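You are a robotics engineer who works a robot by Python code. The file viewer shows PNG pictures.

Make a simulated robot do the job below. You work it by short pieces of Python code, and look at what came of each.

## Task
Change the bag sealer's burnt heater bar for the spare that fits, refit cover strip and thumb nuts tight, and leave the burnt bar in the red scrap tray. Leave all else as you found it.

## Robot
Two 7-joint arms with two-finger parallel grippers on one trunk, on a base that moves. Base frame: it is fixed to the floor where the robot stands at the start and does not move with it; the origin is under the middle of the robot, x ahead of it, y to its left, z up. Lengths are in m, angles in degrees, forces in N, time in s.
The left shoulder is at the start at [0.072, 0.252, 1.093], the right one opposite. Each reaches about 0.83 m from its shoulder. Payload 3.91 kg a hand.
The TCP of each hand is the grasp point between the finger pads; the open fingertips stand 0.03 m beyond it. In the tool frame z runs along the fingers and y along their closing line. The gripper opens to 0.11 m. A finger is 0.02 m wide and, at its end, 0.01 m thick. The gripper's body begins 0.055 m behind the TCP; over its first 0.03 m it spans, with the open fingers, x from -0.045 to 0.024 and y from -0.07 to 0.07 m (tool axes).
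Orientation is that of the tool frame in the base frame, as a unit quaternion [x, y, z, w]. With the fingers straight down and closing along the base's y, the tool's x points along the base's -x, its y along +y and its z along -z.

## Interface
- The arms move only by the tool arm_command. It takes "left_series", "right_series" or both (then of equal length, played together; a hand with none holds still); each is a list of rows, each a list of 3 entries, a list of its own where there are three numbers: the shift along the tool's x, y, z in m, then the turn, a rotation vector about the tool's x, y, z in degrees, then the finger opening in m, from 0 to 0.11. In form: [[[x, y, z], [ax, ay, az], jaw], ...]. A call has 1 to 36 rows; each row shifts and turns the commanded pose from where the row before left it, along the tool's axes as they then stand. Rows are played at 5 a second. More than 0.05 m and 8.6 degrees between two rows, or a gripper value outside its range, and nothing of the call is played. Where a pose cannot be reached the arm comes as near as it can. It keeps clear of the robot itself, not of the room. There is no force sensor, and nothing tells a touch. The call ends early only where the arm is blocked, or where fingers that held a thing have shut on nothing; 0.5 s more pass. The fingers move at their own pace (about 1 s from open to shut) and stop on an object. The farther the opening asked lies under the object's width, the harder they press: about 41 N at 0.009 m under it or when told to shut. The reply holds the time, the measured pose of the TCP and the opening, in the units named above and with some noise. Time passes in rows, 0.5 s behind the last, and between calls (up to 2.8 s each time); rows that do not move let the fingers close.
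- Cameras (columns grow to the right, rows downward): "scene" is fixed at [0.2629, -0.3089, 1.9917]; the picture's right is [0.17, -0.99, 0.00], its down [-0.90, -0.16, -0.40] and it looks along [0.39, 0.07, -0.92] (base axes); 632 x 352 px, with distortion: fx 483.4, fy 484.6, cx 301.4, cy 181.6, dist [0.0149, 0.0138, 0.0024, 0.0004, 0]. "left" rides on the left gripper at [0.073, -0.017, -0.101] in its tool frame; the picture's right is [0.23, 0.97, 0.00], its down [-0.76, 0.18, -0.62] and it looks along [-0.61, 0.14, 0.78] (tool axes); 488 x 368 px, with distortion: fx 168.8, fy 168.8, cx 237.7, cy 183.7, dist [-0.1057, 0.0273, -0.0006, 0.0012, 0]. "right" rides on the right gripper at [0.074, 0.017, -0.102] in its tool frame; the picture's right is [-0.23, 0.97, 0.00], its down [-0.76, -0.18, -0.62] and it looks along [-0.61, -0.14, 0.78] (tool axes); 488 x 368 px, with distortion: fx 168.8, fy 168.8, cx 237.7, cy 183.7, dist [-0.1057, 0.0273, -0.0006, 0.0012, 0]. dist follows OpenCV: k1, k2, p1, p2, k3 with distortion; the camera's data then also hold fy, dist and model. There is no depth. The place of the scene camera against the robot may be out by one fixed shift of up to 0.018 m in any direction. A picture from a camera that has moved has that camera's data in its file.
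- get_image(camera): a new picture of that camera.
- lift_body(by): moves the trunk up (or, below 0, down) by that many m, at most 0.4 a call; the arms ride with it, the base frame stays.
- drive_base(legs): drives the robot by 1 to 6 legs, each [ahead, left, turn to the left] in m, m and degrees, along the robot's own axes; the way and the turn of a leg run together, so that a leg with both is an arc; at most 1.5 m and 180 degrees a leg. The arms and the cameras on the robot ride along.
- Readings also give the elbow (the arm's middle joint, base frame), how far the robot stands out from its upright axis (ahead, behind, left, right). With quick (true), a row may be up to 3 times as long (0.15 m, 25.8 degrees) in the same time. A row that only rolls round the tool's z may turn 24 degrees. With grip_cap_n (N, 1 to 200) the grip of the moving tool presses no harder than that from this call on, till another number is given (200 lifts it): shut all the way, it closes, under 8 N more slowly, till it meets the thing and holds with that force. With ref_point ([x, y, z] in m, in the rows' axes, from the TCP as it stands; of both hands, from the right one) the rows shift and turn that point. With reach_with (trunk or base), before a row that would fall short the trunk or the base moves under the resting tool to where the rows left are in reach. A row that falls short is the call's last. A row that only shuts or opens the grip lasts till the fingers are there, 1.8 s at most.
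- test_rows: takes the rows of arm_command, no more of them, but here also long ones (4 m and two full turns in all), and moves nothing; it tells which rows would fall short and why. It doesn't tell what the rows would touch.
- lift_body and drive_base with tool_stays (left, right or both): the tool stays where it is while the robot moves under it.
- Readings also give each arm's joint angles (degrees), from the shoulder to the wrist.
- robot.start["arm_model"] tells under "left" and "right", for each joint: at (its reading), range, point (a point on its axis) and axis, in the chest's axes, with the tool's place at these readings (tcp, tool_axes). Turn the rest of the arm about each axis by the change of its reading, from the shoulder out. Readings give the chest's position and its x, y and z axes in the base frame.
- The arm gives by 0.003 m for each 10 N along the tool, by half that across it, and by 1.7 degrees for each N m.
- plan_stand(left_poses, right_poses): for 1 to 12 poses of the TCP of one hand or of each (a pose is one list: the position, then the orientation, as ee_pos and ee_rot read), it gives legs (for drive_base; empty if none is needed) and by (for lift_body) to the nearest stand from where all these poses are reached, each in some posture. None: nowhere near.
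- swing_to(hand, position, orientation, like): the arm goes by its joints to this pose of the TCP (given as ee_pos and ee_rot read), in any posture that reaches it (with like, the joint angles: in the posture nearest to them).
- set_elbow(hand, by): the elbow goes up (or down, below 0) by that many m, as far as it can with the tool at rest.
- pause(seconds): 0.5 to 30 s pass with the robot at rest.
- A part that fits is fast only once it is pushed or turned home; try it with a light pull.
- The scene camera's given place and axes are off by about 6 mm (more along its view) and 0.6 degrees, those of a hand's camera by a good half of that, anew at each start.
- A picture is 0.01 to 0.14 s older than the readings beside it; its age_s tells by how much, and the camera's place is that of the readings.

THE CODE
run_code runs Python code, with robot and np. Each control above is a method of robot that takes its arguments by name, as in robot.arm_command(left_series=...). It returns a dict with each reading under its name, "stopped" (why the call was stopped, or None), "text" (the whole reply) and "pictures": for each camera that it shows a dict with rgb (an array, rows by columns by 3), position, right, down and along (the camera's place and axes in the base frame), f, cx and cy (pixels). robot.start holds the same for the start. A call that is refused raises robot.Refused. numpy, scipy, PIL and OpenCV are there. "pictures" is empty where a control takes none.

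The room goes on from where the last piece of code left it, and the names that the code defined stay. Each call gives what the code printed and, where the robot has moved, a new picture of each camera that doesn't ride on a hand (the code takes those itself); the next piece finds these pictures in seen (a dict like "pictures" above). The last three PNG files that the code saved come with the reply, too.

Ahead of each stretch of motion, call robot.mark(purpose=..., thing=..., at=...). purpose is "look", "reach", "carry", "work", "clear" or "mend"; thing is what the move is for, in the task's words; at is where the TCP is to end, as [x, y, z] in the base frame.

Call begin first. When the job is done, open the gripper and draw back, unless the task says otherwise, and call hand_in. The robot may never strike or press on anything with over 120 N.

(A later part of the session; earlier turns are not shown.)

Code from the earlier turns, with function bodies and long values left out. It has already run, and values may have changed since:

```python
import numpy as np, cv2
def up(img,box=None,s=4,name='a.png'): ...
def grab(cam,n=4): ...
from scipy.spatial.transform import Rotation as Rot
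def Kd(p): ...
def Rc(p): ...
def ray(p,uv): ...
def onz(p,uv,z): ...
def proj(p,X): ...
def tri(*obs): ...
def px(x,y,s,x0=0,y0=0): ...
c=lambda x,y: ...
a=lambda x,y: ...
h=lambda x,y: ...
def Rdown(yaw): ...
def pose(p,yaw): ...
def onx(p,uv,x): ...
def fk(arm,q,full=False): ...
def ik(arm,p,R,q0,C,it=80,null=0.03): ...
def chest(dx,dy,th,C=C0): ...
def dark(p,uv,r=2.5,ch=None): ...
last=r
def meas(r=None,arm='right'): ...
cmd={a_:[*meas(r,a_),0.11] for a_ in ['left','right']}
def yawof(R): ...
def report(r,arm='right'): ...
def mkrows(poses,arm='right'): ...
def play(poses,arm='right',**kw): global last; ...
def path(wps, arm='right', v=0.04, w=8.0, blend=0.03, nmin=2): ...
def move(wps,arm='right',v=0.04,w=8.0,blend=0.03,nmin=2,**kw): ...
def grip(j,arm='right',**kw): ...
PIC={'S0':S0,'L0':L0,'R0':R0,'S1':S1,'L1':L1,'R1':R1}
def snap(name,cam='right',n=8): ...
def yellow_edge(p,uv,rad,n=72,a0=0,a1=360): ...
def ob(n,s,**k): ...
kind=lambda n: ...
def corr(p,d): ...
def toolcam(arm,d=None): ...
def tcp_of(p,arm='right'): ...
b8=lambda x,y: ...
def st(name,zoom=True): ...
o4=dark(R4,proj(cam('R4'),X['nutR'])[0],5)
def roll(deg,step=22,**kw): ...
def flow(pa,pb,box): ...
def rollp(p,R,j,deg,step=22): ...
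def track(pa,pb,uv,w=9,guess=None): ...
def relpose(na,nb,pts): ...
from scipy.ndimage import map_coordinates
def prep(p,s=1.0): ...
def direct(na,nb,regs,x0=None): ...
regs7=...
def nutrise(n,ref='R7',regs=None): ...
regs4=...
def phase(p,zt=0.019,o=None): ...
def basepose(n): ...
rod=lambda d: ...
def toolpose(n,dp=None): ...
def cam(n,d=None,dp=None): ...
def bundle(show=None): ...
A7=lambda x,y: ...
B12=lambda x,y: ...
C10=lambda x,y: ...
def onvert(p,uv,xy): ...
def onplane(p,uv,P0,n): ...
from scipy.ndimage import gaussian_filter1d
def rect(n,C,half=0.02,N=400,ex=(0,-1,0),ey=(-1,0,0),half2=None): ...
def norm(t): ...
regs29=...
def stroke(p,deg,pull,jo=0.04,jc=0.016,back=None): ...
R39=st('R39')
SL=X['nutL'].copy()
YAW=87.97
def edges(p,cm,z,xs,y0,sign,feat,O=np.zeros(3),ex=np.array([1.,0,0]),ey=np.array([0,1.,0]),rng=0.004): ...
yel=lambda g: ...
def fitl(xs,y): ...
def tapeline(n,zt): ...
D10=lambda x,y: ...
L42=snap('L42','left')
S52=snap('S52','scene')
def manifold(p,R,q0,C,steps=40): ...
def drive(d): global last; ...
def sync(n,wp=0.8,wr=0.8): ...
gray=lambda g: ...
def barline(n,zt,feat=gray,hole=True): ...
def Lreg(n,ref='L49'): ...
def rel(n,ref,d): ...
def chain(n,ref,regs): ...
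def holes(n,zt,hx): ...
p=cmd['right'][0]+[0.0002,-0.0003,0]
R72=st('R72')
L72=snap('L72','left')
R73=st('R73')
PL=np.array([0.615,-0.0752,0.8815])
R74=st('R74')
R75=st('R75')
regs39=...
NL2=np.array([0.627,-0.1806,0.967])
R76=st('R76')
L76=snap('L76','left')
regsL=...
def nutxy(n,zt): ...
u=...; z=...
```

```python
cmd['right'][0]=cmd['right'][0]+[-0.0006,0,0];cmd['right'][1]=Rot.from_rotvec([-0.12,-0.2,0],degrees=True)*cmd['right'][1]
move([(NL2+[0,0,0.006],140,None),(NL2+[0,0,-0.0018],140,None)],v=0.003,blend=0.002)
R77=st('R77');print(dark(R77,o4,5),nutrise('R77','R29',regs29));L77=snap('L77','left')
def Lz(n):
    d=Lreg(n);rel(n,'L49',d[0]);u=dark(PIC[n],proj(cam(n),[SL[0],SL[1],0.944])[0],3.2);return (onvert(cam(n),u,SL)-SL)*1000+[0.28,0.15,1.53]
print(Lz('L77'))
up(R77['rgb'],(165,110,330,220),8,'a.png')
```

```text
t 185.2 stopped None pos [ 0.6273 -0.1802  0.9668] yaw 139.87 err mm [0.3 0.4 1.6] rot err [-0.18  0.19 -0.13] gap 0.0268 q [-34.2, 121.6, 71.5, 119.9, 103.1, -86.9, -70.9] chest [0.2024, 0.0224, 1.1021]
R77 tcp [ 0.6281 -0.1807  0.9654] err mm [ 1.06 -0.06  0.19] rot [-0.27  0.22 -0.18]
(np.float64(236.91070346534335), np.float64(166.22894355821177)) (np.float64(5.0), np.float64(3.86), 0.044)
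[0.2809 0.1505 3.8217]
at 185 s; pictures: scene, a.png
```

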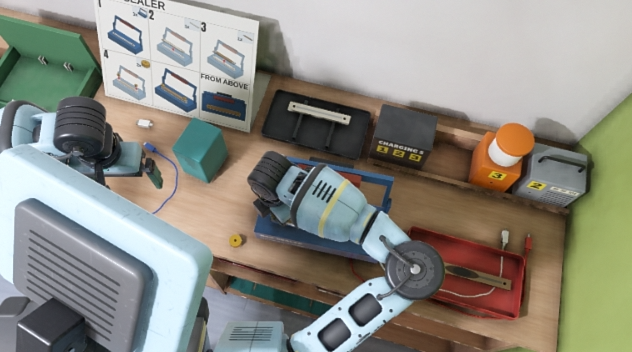

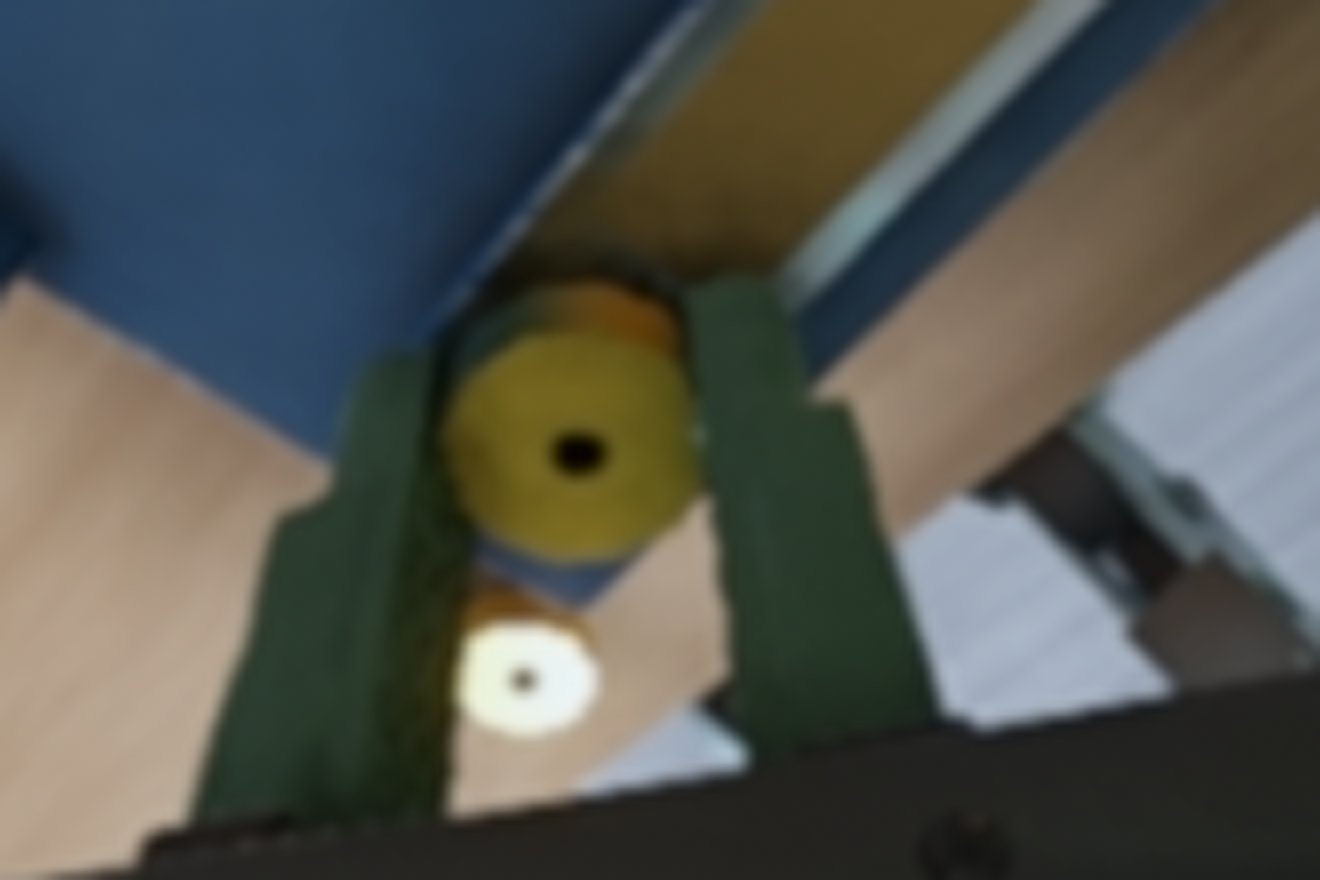

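```python
robot.mark(purpose='work',thing='left thumb nut',at=[0.627,-0.1806,0.963])
R=cmd['right'][1];p=NL2+[0,0,-0.003]
play([(p,R,0.014)]+rollp(p,R,0.014,-240))
R78=st('R78');L78=snap('L78','left');print(dark(R78,o4,5),Lz('L78'))
move([(NL2+[0,0,0.002],None,None)])
R79=st('R79');L79=snap('L79','left');print(dark(R79,o4,5),Lz('L79'),flow(R78,R79,(290,80,400,170)))
up(R79['rgb'],None,3,'a.png');up(L79['rgb'],(40,30,160,120),10,'b.png')
```

```text
t 188.2 stopped None pos [ 0.6265 -0.1799  0.9665] yaw -100.14 err mm [-0.5  0.7  2.5] rot err [-0.1  -0.24 -0.14] gap 0.0268 q [-21.9, 124.8, 55.7, 120.3, 107.0, -78.4, 167.0] chest [0.2024, 0.0208, 1.1018]
R78 tcp [ 0.6256 -0.1807  0.9662] err mm [-1.44 -0.07  2.15] rot [-0.05 -0.22 -0.18]
(np.float64(236.8896676568882), np.float64(166.2573222242852)) [0.1395 0.0753 3.282 ]
t 188.8 stopped None pos [ 0.6266 -0.1799  0.9665] yaw -100.14 err mm [-0.4  0.7 -2.5] rot err [-0.01 -0.16 -0.14] gap 0.0268 q [-21.7, 124.8, 55.6, 120.4, 107.1, -78.3, 167.1] chest [0.2031, 0.022, 1.1041]
R79 tcp [ 0.6257 -0.1807  0.9662] err mm [-1.34 -0.08 -2.81] rot [-0.06 -0.15 -0.17]
(np.float64(236.830640717639), np.float64(166.24680963611118)) [0.1395 0.0759 3.2439] [0.0805 0.0596 0.9974]
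at 189 s; pictures: scene, a.png, b.png
```

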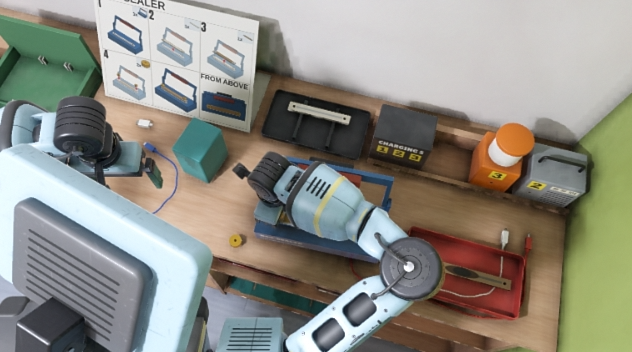

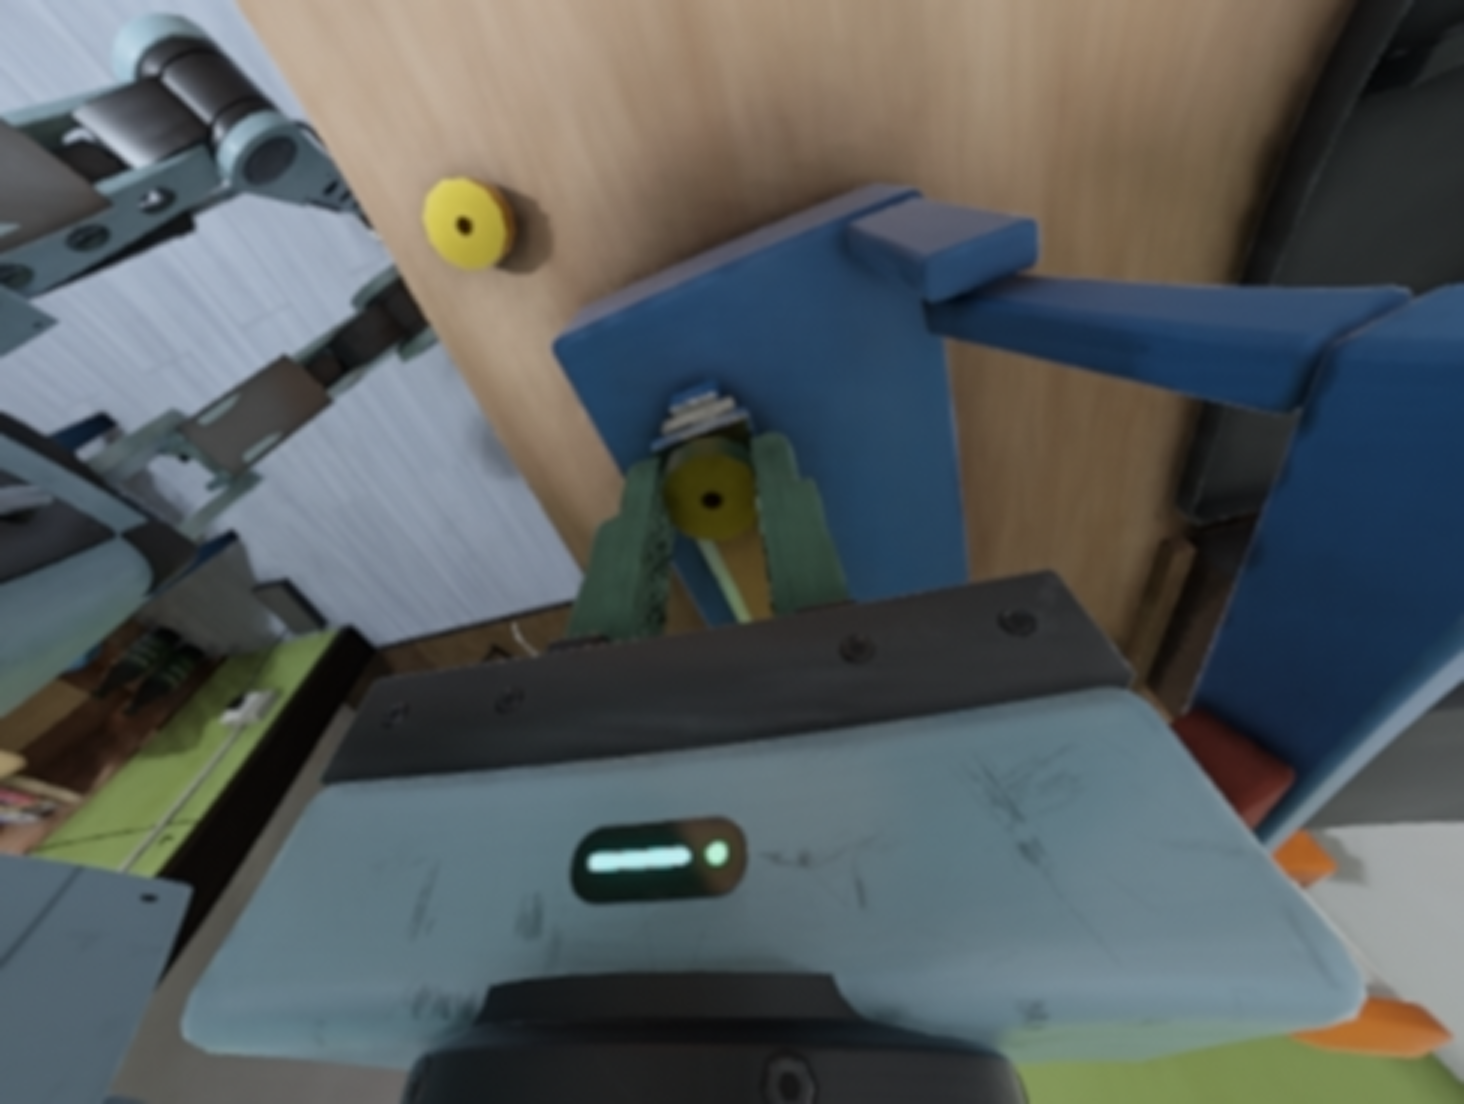

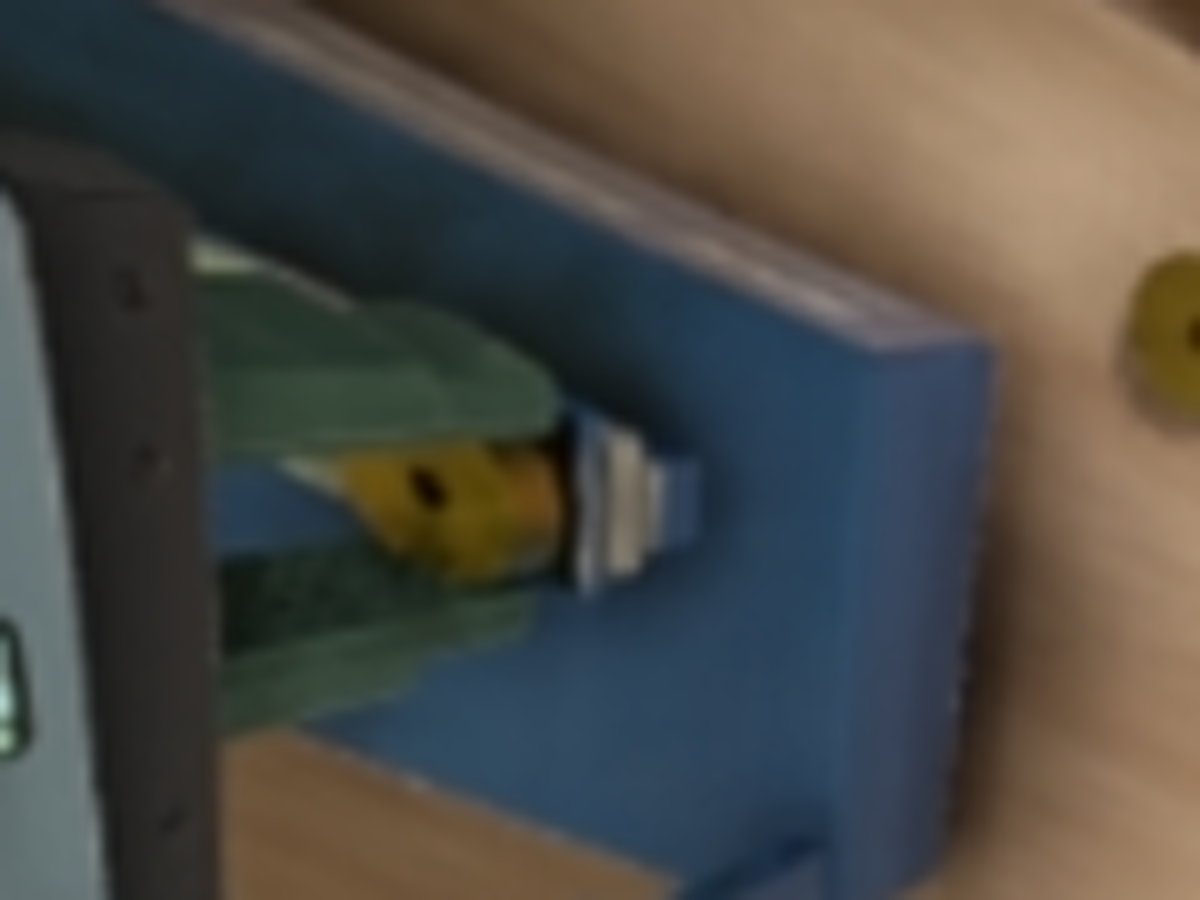

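```python
regs78=[([(410,170),(520,170),(520,280),(410,280)],.8616),([(540,330),(600,290),(640,460),(600,460)],.899),([(920,210),(1050,210),(1050,270),(920,300)],.95),([(1300,270),(1450,270),(1450,350),(1340,360),(1220,700),(1180,700)],1.02),([(930,350),(980,350),(985,570),(940,570)],.899),([(10,420),(380,620),(560,590),(560,630),(200,800),(10,800)],.15),([(10,10),(220,10),(430,320),(200,520),(10,340)],.4)]
hp=0
for k in range(4):
    stroke(np.array([0.6272,-0.1807,0.9655-0.00067*k]),-240,0)
    n=80+k;p=st('R%d'%n);snap('L%d'%n,'left');d=nutrise('R%d'%n,'R78',regs78);lag=yawof(Rot.from_matrix(basepose('R%d'%n)[1]))+100
    print(dark(p,o4,5),d,Lz('L%d'%n),'lag',lag)
    if lag>0.5 or not -1.2<d[1]-hp<-0.25:break
    hp=d[1]
up(p['rgb'],(165,110,330,220),8,'a.png')
```

```text
t 195.5 stopped None pos [ 0.6266 -0.1802  0.9661] yaw -100.07 err mm [-0.6  0.5  0.6] rot err [ 0.15 -0.18 -0.07] gap 0.0289 q [-21.7, 124.7, 55.6, 120.3, 107.2, -78.3, 167.0] chest [0.202, 0.0219, 1.1017]
R80 tcp [ 0.6274 -0.1802  0.9658] err mm [0.21 0.53 0.25] rot [ 0.23 -0.13 -0.18]
(np.float64(236.6833535276237), np.float64(165.94855770252752)) (np.float64(-0.5), np.float64(-0.69), 0.03) [-0.0674 -0.034   2.4616] lag -0.12228761715110181
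t 202.5 stopped None pos [ 0.626  -0.1804  0.965 ] yaw -100.14 err mm [-1.2  0.3  0.2] rot err [-0.16  0.01 -0.14] gap 0.0289 q [-21.5, 124.9, 55.4, 120.3, 107.2, -78.3, 167.0] chest [0.203, 0.0216, 1.1019]
R81 tcp [ 0.6267 -0.1807  0.9647] err mm [-0.49 -0.01 -0.18] rot [-0.09 -0.12 -0.24]
(np.float64(236.83917640511967), np.float64(166.31777499536267)) (np.float64(-1.34), np.float64(-1.2), 0.026) [-0.0964 -0.049   1.7638] lag -0.19124331951731222
t 209.4 stopped None pos [ 0.6261 -0.1799  0.965 ] yaw -100.30 err mm [-1.1  0.8  0.8] rot err [ 0.15 -0.18 -0.3 ] gap 0.0269 q [-22.0, 124.8, 55.8, 120.2, 107.0, -78.3, 167.2] chest [0.2021, 0.0225, 1.1024]
R82 tcp [ 0.6268 -0.1791  0.964 ] err mm [-0.41  1.6  -0.12] rot [ 0.09 -0.1  -0.39]
(np.float64(236.8873436952203), np.float64(166.35222624751665)) (np.float64(-1.25), np.float64(-1.8), 0.033) [-0.0425 -0.0209  1.1046] lag -0.34660766039290536
t 216.0 stopped None pos [ 0.6265 -0.179   0.9651] yaw -99.98 err mm [-0.7  1.7  1.6] rot err [ 0.07 -0.09  0.02] gap 0.0287 q [-21.1, 125.0, 54.9, 120.3, 107.4, -77.9, 166.8] chest [0.2021, 0.022, 1.1014]
R83 tcp [ 0.6271 -0.1804  0.9647] err mm [-0.13  0.3   1.17] rot [ 0.03 -0.01 -0.03]
(np.float64(236.87737287302056), np.float64(166.4801072095997)) (np.float64(-1.87), np.float64(-2.53), 0.026) [0.0094 0.0073 0.0632] lag -0.006150117197094573
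at 216 s; pictures: scene, a.png
```

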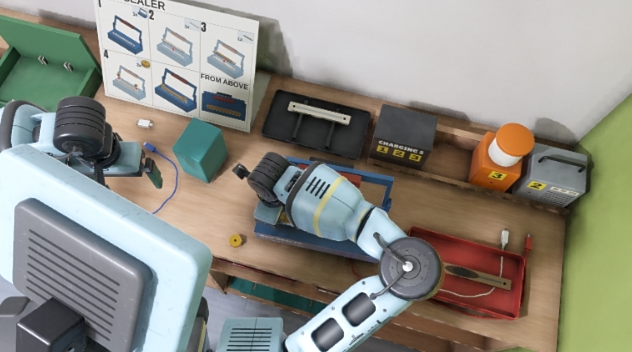

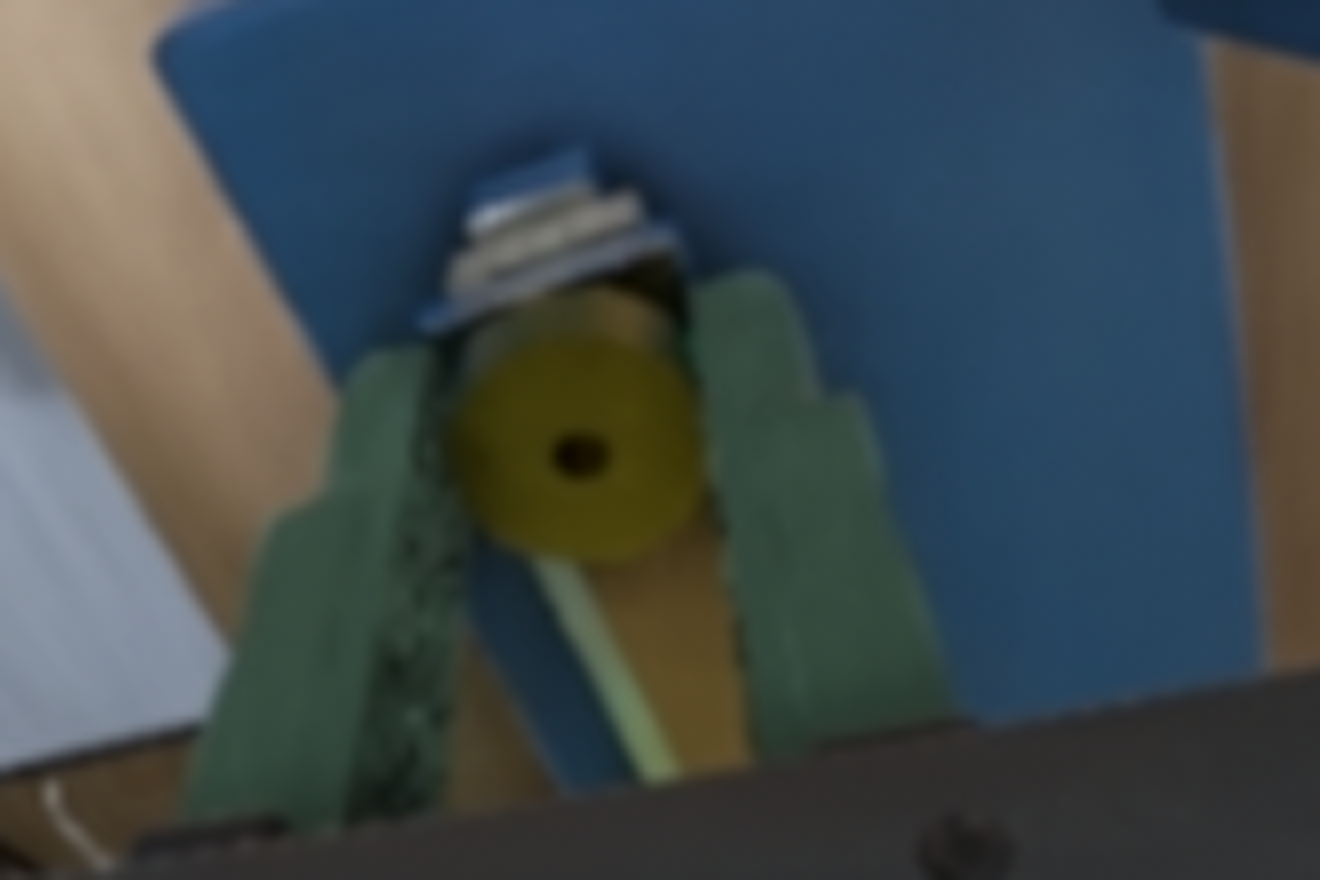

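```python
def lagnow():
    return (meas(last)[1]*cmd['right'][1].inv()).as_rotvec(degrees=True)[2]
stroke(np.array([0.6272,-0.1807,0.9628]),-120,0,back=240)
for k in range(2):
    if lagnow()>0.6:break
    roll(-60)
R84=st('R84');snap('L84','left');print(dark(R84,o4,5),Lz('L84'),lagnow())
if abs(yawof(cmd['right'][1])+100)<1:print(nutrise('R84','R78',regs78))
up(R84['rgb'],(165,110,330,220),8,'a.png')
```

```text
t 221.6 stopped None pos [ 0.6262 -0.1808  0.9642] yaw 19.92 err mm [-1.  -0.1  1.4] rot err [ 0.05  0.36 -0.08] gap 0.0287 q [-29.4, 122.4, 64.9, 120.1, 104.6, -83.2, 48.0] chest [0.2027, 0.0232, 1.1024]
t 222.7 stopped None pos [ 0.6269 -0.181   0.9628] yaw -39.99 err mm [-0.3 -0.3  0. ] rot err [0.29 0.14 0.01] gap 0.0287 q [-25.7, 123.4, 60.2, 120.1, 105.8, -80.6, 107.4] chest [0.2026, 0.0234, 1.1027]
t 224.0 stopped None pos [ 0.6272 -0.1802  0.9643] yaw -99.98 err mm [0.  0.5 1.5] rot err [0.25 0.06 0.02] gap 0.0287 q [-21.9, 124.9, 55.4, 120.1, 107.1, -78.0, 166.9] chest [0.2027, 0.0234, 1.1024]
R84 tcp [ 0.6265 -0.181   0.9635] err mm [-0.66 -0.28  0.72] rot [ 0.06 -0.02 -0.15]
(np.float64(236.57424405218728), np.float64(166.55072908672295)) [-0.0367 -0.018  -0.1728] 0.02191540489374493
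(np.float64(-2.49), np.float64(-3.05), 0.036)
at 224 s; pictures: scene, a.png
```

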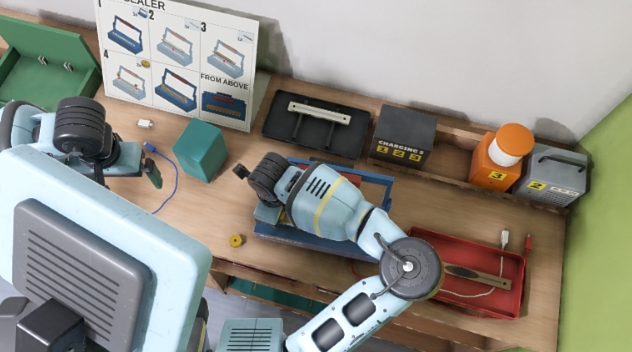

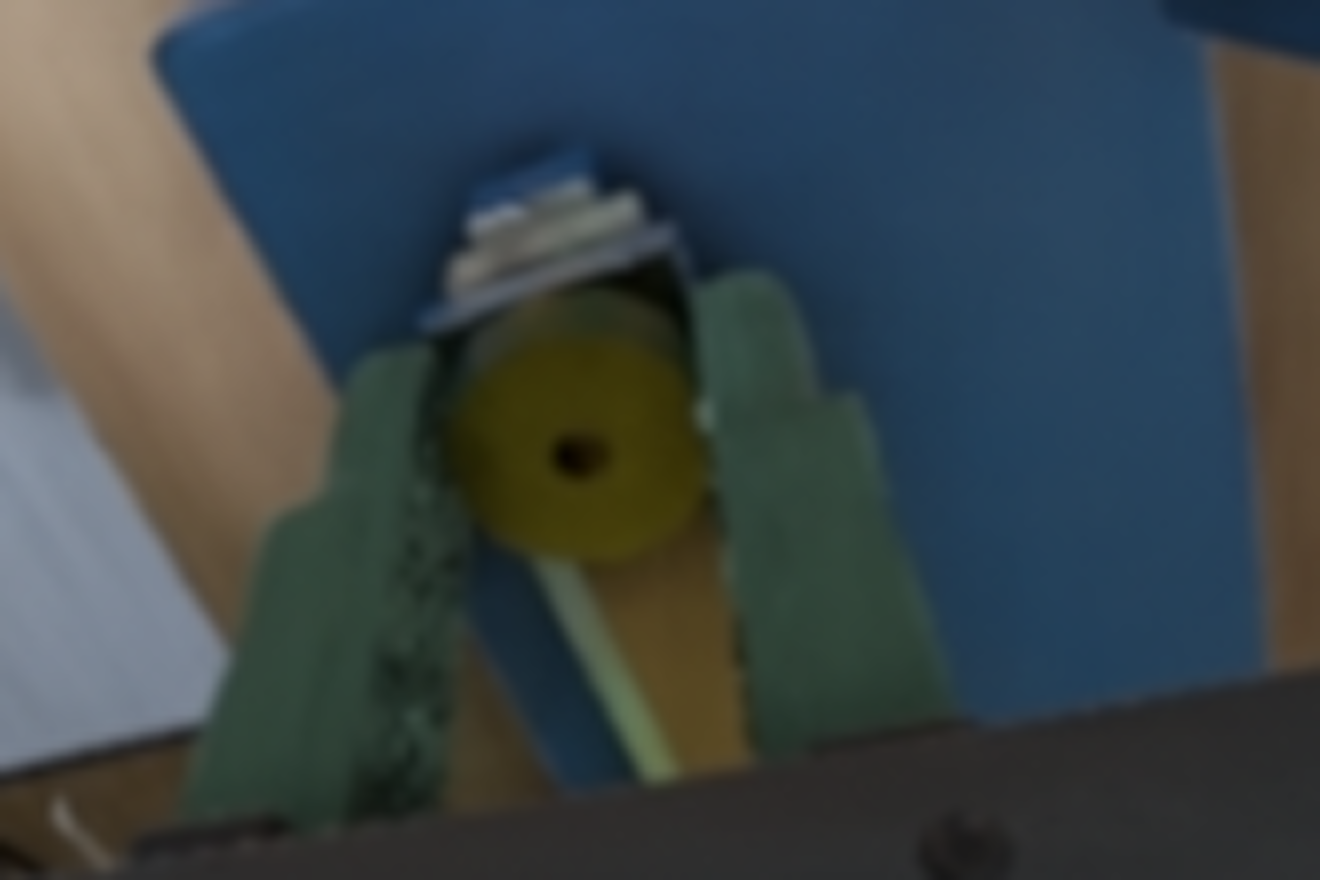

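```python
p=np.array([0.6272,-0.1807,0.9623]);R=cmd['right'][1]
A=[(p,R,0.016),(p,R,0.04)]+rollp(p,R,0.04,240);play(A+[(p,A[-1][1],0.016)])
R85=st('R85');print(dark(R85,o4,5),nutrise('R85','R29',regs29));l0=lagnow()
seq=[R85]
for k in range(6):
    roll(-40,step=14)
    seq.append(snap('R86_%d'%k,n=4))
    if lagnow()>0.7:break
snap('L86','left');print(Lz('L86'))
up(np.hstack([norm(q['rgb'][138:192,212:262]) for q in seq]),None,5,'a.png')
if abs(yawof(cmd['right'][1])+100)<1:print(nutrise('R86_5','R78',regs78))
```

```text
t 228.3 stopped None pos [ 0.6275 -0.1822  0.9649] yaw 140.01 err mm [ 0.3 -1.5  2.6] rot err [-0.14  0.29  0.01] gap 0.0271 q [-34.3, 121.5, 70.8, 119.9, 102.9, -86.2, -71.3] chest [0.2029, 0.0232, 1.1024]
R85 tcp [ 0.6271 -0.1812  0.9633] err mm [-0.1  -0.45  1.01] rot [-0.17  0.36 -0.07]
(np.float64(237.1155857740586), np.float64(166.39016736401675)) (np.float64(1.49), np.float64(-0.65), 0.033)
t 229.5 stopped None pos [ 0.6271 -0.1822  0.9648] yaw 101.12 err mm [-0.1 -1.5  2.5] rot err [-0.01  0.16  1.12] gap 0.0271 q [-33.2, 121.6, 69.2, 120.0, 103.1, -85.2, -32.5] chest [0.2022, 0.0229, 1.105]
[ 0.0502  0.0277 -0.0128]
at 229 s; pictures: scene, a.png
```

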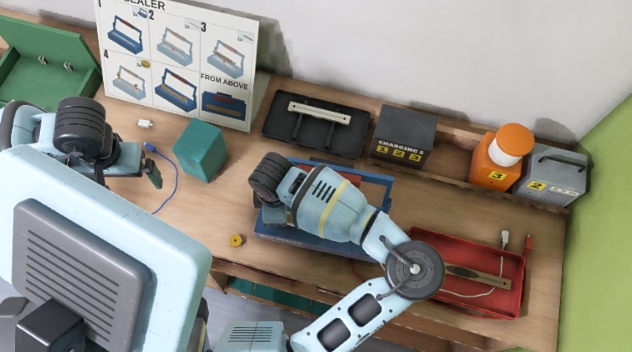

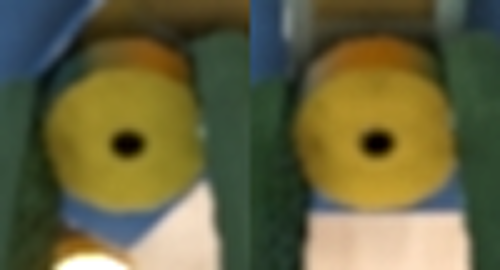

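```python
for k in range(2):
    l=lagnow();roll(-12,step=6);seq.append(st('R87_%d'%k));print(dark(seq[-1],o4,5))
    if lagnow()<l+0.25 or lagnow()>2:break
up(np.hstack([norm(q['rgb'][138:192,212:262]) for q in seq]),None,7,'a.png')
S87=snap('S87','scene');print(flow(S52,S87,(250,205,275,245)))
```

```text
t 230.3 stopped None pos [ 0.627  -0.1817  0.9646] yaw 89.35 err mm [-0.2 -1.   2.3] rot err [0.08 0.08 1.35] gap 0.0283 q [-32.1, 122.0, 67.9, 120.0, 103.4, -84.6, -20.7] chest [0.2022, 0.0229, 1.1049]
R87_0 tcp [ 0.6264 -0.1795  0.9627] err mm [-0.84  1.24  0.38] rot [0.04 0.24 1.25]
(np.float64(236.84114551462488), np.float64(165.8435931954473))
[-0.5274  1.7122  0.6038]
at 230 s; pictures: scene, a.png
```

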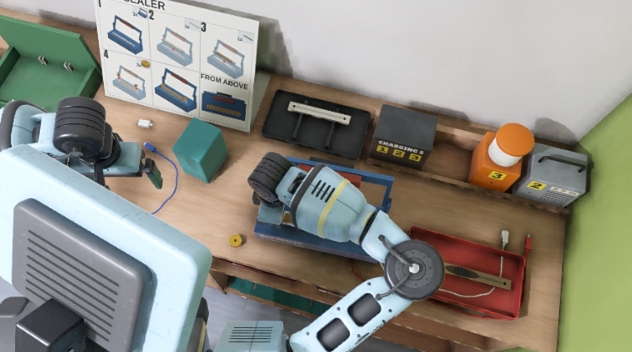

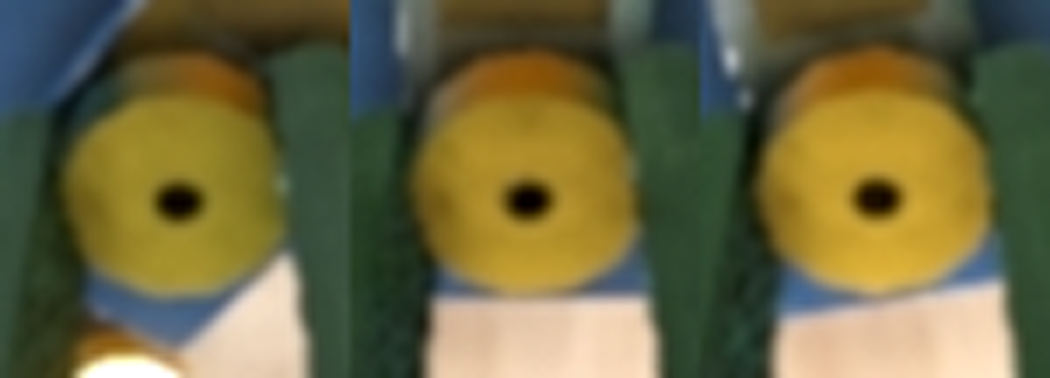

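```python
def vphase(n,C):
    t=rect(n,C);g=t.astype(float);Y=(g[...,0]+g[...,1])/2-g[...,2]
    an=np.radians(np.arange(0,360,2.));rr=np.arange(130,165,.25);rad=np.array([rr[gaussian_filter1d(map_coordinates(Y,[199.5-rr*np.cos(t_),199.5-rr*np.sin(t_)],order=1),12,order=1).argmin()] for t_ in an])/10
    rad=np.clip(rad-gaussian_filter1d(rad,8,mode='wrap'),-.5,.5);F=np.fft.rfft(rad)/90
    return round(abs(F[12]),2),round(-np.degrees(np.angle(F[12]))/12,1)
PR=np.array([0.5704,-0.0851,0.8616]);ph=[]
for n in ['R39','R73','R75','R79']:
    Cc=onz(cam(n),dark(PIC[n],proj(cam(n),PR)[0],6),0.8616);v=vphase(n,Cc);ph.append(v[0]*np.exp(1j*np.radians(12*v[1])));print(n,Cc,v)
vp=np.degrees(np.angle(sum(ph)))/12;YR=(vp+15-50)%30+50;print(vp,YR)
robot.mark(purpose='clear',thing='left thumb nut',at=[0.627,-0.18,0.99])
grip(0.046)
PR[2]=0.8815
robot.mark(purpose='reach',thing='right thumb nut',at=PR.tolist())
cmd['right'][0]=cmd['right'][0]+[0,0,0.0006]
move([([0.6272,-0.1807,0.997],88,None),([PR[0],PR[1]-0.003,0.985],YR+3,None),(PR+[0,0,0.02],YR,None)],v=0.035,blend=0.016)
R88=st('R88');u=dark(R88,proj(cam('R88'),[PR[0],PR[1],0.8616])[0],4.5);print(u,onz(cam('R88'),u,0.8616),basepose('R88')[0]);up(R88['rgb'],None,3,'b.png')
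snap('L88','left');print(Lz('L88'))
```

```text
R39 [ 0.5713 -0.0857  0.8616] (np.float64(0.1), np.float64(-4.2))
R73 [ 0.5699 -0.085   0.8616] (np.float64(0.06), np.float64(-10.7))
R75 [ 0.5709 -0.0853  0.8616] (np.float64(0.08), np.float64(-6.6))
R79 [ 0.5696 -0.0846  0.8616] (np.float64(0.08), np.float64(-6.4))
-6.49835520419179 68.5016447958082
t 230.9 stopped None pos [ 0.6272 -0.1795  0.9625] yaw 88.22 err mm [0.  1.2 0.2] rot err [-0.08  0.24  0.22] gap 0.0461 q [-32.1, 122.0, 67.8, 120.0, 103.4, -84.5, -19.7] chest [0.2025, 0.0229, 1.1049]
t 233.0 stopped None pos [ 0.5702 -0.0851  0.9005] yaw 68.56 err mm [-0.2  0.  -1. ] rot err [-0.09 -0.06  0.05] gap 0.0461 q [-37.7, 137.8, 65.0, 127.8, 97.0, -72.6, 22.4] chest [0.2027, 0.022, 1.1022]
R88 tcp [ 0.5712 -0.0861  0.9003] err mm [ 0.8  -0.96 -1.22] rot [ 0.02 -0.08 -0.01]
(np.float64(236.6659505236795), np.float64(155.555662421854)) [ 0.5709 -0.0858  0.8616] [ 0.5707 -0.0856  0.9004]
[ 3.1234  1.7089 10.3592]
at 233 s; pictures: scene, b.png
```

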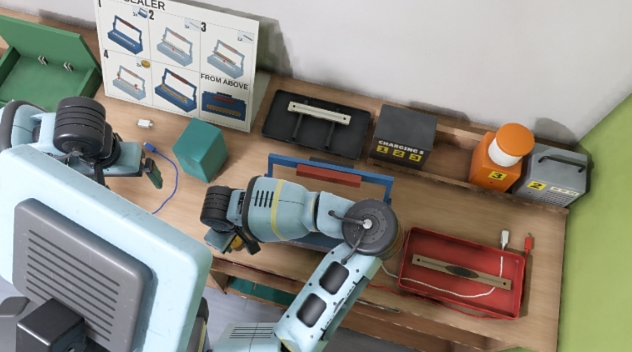

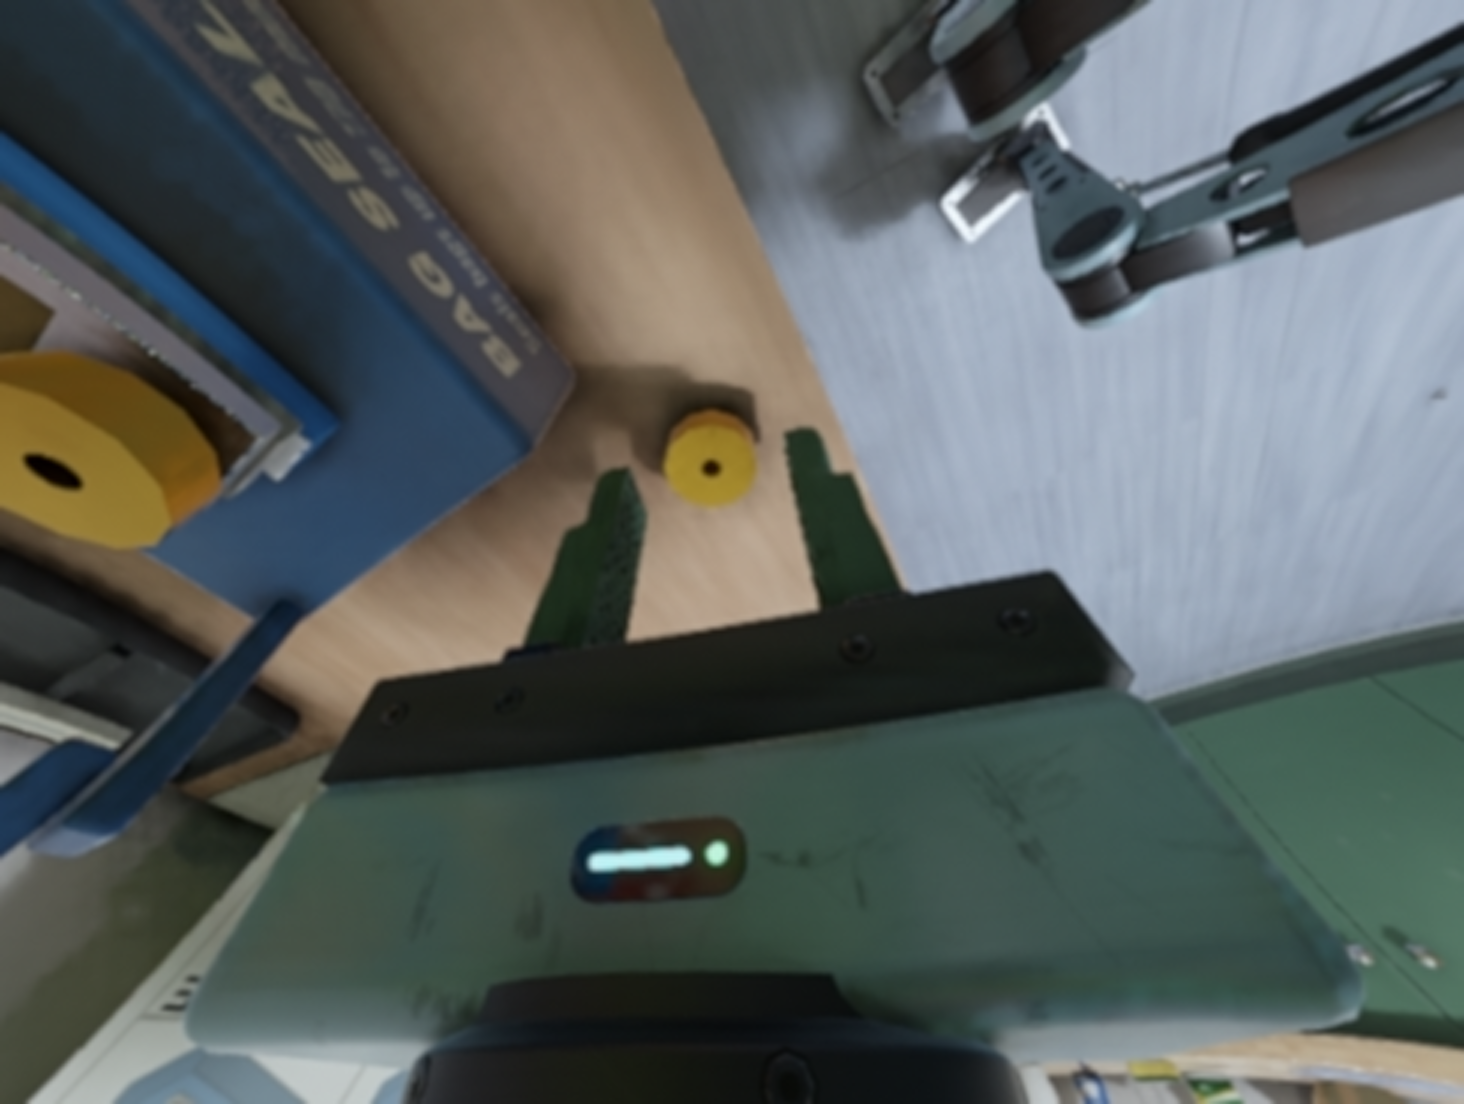

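```python
print('left nut now',onvert(cam('R88'),h(52,470),SL)-SL)
cmd['right'][0]=cmd['right'][0]+[0,0,-0.0006]
move([(PR,YR,None)],v=0.01)
grip(0.014)
R89=st('R89');u=dark(R89,o4,5);zt=basepose('R89')[0][2]-0.8616;off=onz(toolcam('right'),u,zt);print(u,off)
assert abs(off[0])<0.002 and last['right_finger_gap']>0.025
NR2=np.array([0.6201,-0.3807,0.967])-Rdown(138).apply([off[0]*0.7,0,0])
robot.mark(purpose='carry',thing='right thumb nut',at=NR2.tolist())
move([([PR[0],PR[1]-0.003,0.995],80,None),(NR2+[-0.002,0.008,0.028],128,None),(NR2+[0,0,0.009],138,None)],blend=0.025)
R90=st('R90');print(dark(R90,o4,5))
regsR=[regs7[i] for i in (1,2,4,5)]+[([(660,380),(760,380),(770,425),(650,440)],.92)]
for ref,z_ in [('R17',0.0175),('R16',0.0182),('R15',0.0205)]:
    d=chain('R90',ref,regsR);print(ref,d,(nutxy('R90',zt)-nutxy(ref,z_))*1000)
up(R90['rgb'],(165,110,330,220),8,'a.png')
```

```text
left nut now [-0.     -0.0001  0.0002]
t 234.1 stopped None pos [ 0.5701 -0.0861  0.8829] yaw 68.65 err mm [-0.3 -1.   1.4] rot err [-0.09 -0.06  0.15] gap 0.0461 q [-39.4, 138.3, 63.2, 127.7, 94.2, -70.7, 23.2] chest [0.2029, 0.022, 1.1022]
t 234.9 stopped None pos [ 0.5701 -0.086   0.8829] yaw 68.65 err mm [-0.3 -0.9  1.4] rot err [-0.09 -0.06  0.15] gap 0.0268 q [-39.5, 138.3, 63.2, 127.7, 94.2, -70.7, 23.2] chest [0.2028, 0.022, 1.1022]
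R89 tcp [ 0.5691 -0.0852  0.8813] err mm [-1.28 -0.12 -0.23] rot [ 0.03 -0.05  0.02]
(np.float64(237.01830373719505), np.float64(166.60614201777952)) [-0.0008 -0.0001  0.0205]
t 238.0 stopped None pos [ 0.6208 -0.3815  0.9764] yaw 138.06 err mm [ 0.3 -0.4  0.4] rot err [0.08 0.21 0.06] gap 0.0268 q [-23.5, 93.0, 65.8, 114.2, 96.7, -100.2, -100.6] chest [0.2029, 0.022, 1.1024]
R90 tcp [ 0.6209 -0.3806  0.9774] err mm [0.46 0.4  1.36] rot [ 0.1   0.2  -0.18]
(np.float64(236.9725884498054), np.float64(166.62078789578874))
R17 (array([ 1.31, -1.02,  7.58,  0.23, -0.18, -0.3 ]), 0.048) [ 0.6083 -0.1642  4.5958]
R16 (array([ 1.4 , -1.45, 11.03,  0.07, -0.03, -0.43]), 0.051) [ 0.5943 -0.5977  8.7467]
R15 (array([ 1.88, -1.74, 10.56, -0.18,  0.08, -0.29]), 0.05) [ 0.9909 -1.2256 10.5746]
at 238 s; pictures: scene, a.png
```

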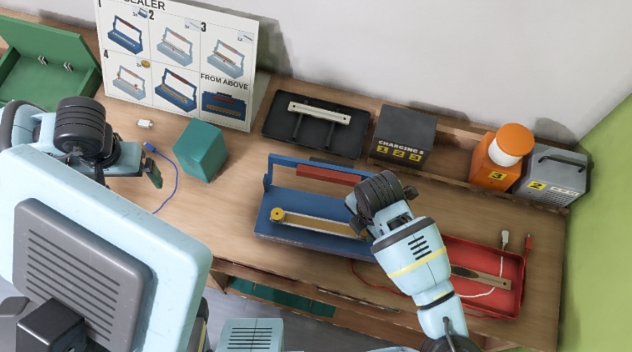

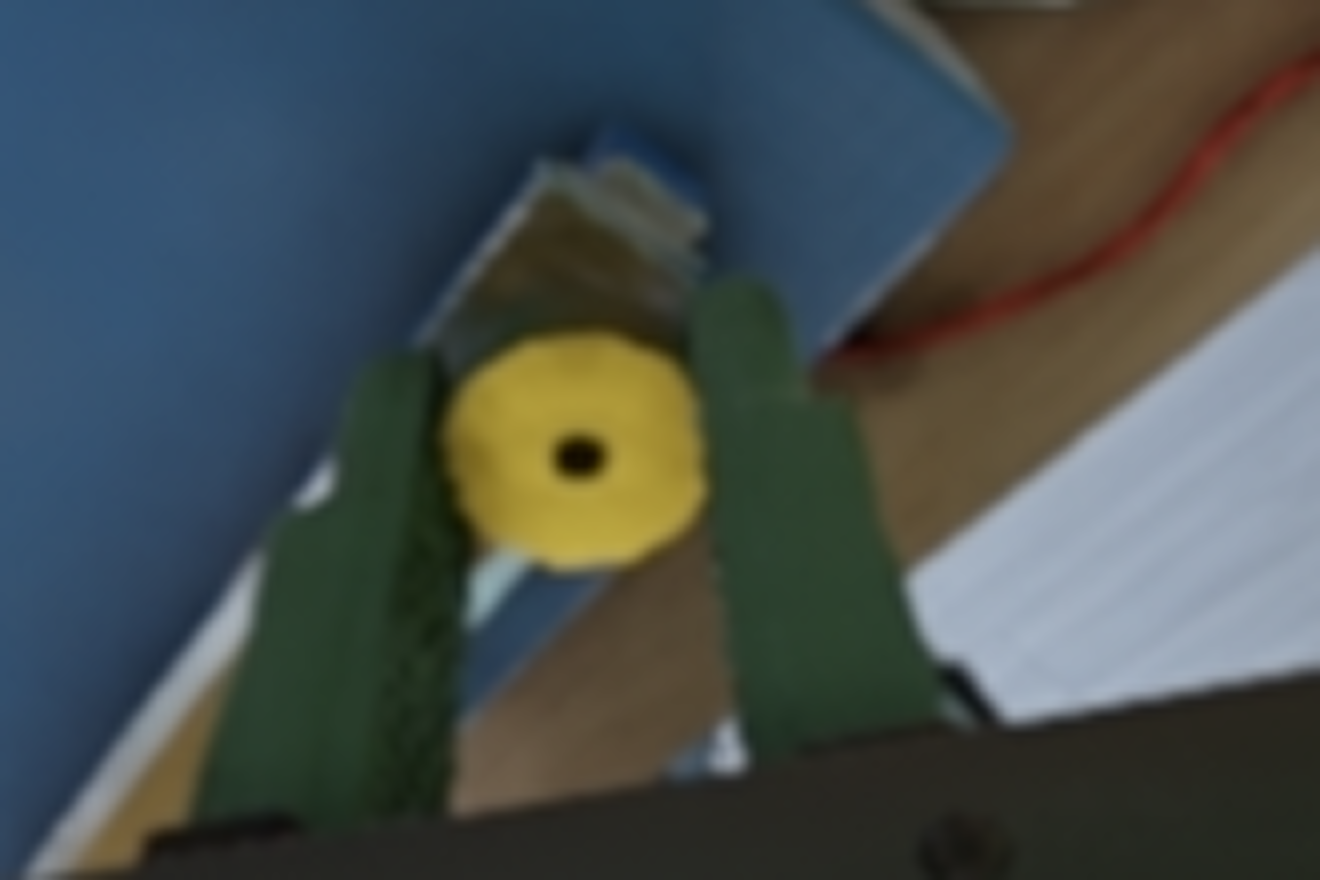

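```python
NR2=NR2+[-0.0005,0.0004,0]
move([(NR2+[0,0,0.006],138,None),(NR2+[0,0,-0.002],138,None)],v=0.003,blend=0.002)
R91=st('R91');d=nutrise('R91','R7',regs7);print(dark(R91,o4,5),d)
up(R91['rgb'],(165,110,330,220),8,'a.png')
if d[1]<5:
    robot.mark(purpose='work',thing='right thumb nut',at=[NR2[0],NR2[1],0.963])
    R=cmd['right'][1];p=NR2+[0,0,-0.003]
    play([(p,R,0.014)]+rollp(p,R,0.014,-240))
    R92=st('R92');print(dark(R92,o4,5))
    move([(NR2+[0,0,0.002],None,None)])
    R93=st('R93');print(dark(R93,o4,5),direct('R92','R93',regs4));up(R93['rgb'],(165,110,330,220),8,'b.png')
```

```text
t 239.2 stopped None pos [ 0.6203 -0.3806  0.9658] yaw 137.91 err mm [0.3 0.1 0.8] rot err [ 0.08  0.21 -0.09] gap 0.0268 q [-24.2, 92.7, 64.9, 114.7, 95.9, -98.9, -100.4] chest [0.2026, 0.0221, 1.1025]
R91 tcp [ 0.6202 -0.3811  0.9659] err mm [ 0.23 -0.42  0.89] rot [ 0.01  0.1  -0.09]
(np.float64(236.96656124908773), np.float64(166.601415396864)) (np.float64(4.97), np.float64(3.59), 0.052)
t 242.2 stopped None pos [ 0.6195 -0.3794  0.9662] yaw -101.77 err mm [-0.5  1.3  2.2] rot err [-0.02 -0.16  0.23] gap 0.0268 q [-12.9, 92.9, 53.7, 115.0, 96.3, -98.4, 139.5] chest [0.2031, 0.022, 1.0995]
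R92 tcp [ 0.6197 -0.3806  0.9659] err mm [-0.25  0.03  1.95] rot [-0.05 -0.21  0.08]
(np.float64(236.92022116903632), np.float64(166.58782134137584))
t 242.7 stopped None pos [ 0.6195 -0.3794  0.9662] yaw -101.77 err mm [-0.5  1.3 -2.8] rot err [-0.02 -0.16  0.23] gap 0.0268 q [-12.7, 92.9, 53.7, 115.1, 96.3, -98.5, 139.6] chest [0.2036, 0.0218, 1.0993]
R93 tcp [ 0.6197 -0.3806  0.966 ] err mm [-0.24  0.06 -3.04] rot [-0.05 -0.17  0.05]
(np.float64(236.88946617394168), np.float64(166.59130657495152)) (array([-0.01,  0.03,  0.03,  0.02,  0.03, -0.1 ]), 0.025)
at 243 s; pictures: scene, a.png, b.png
```

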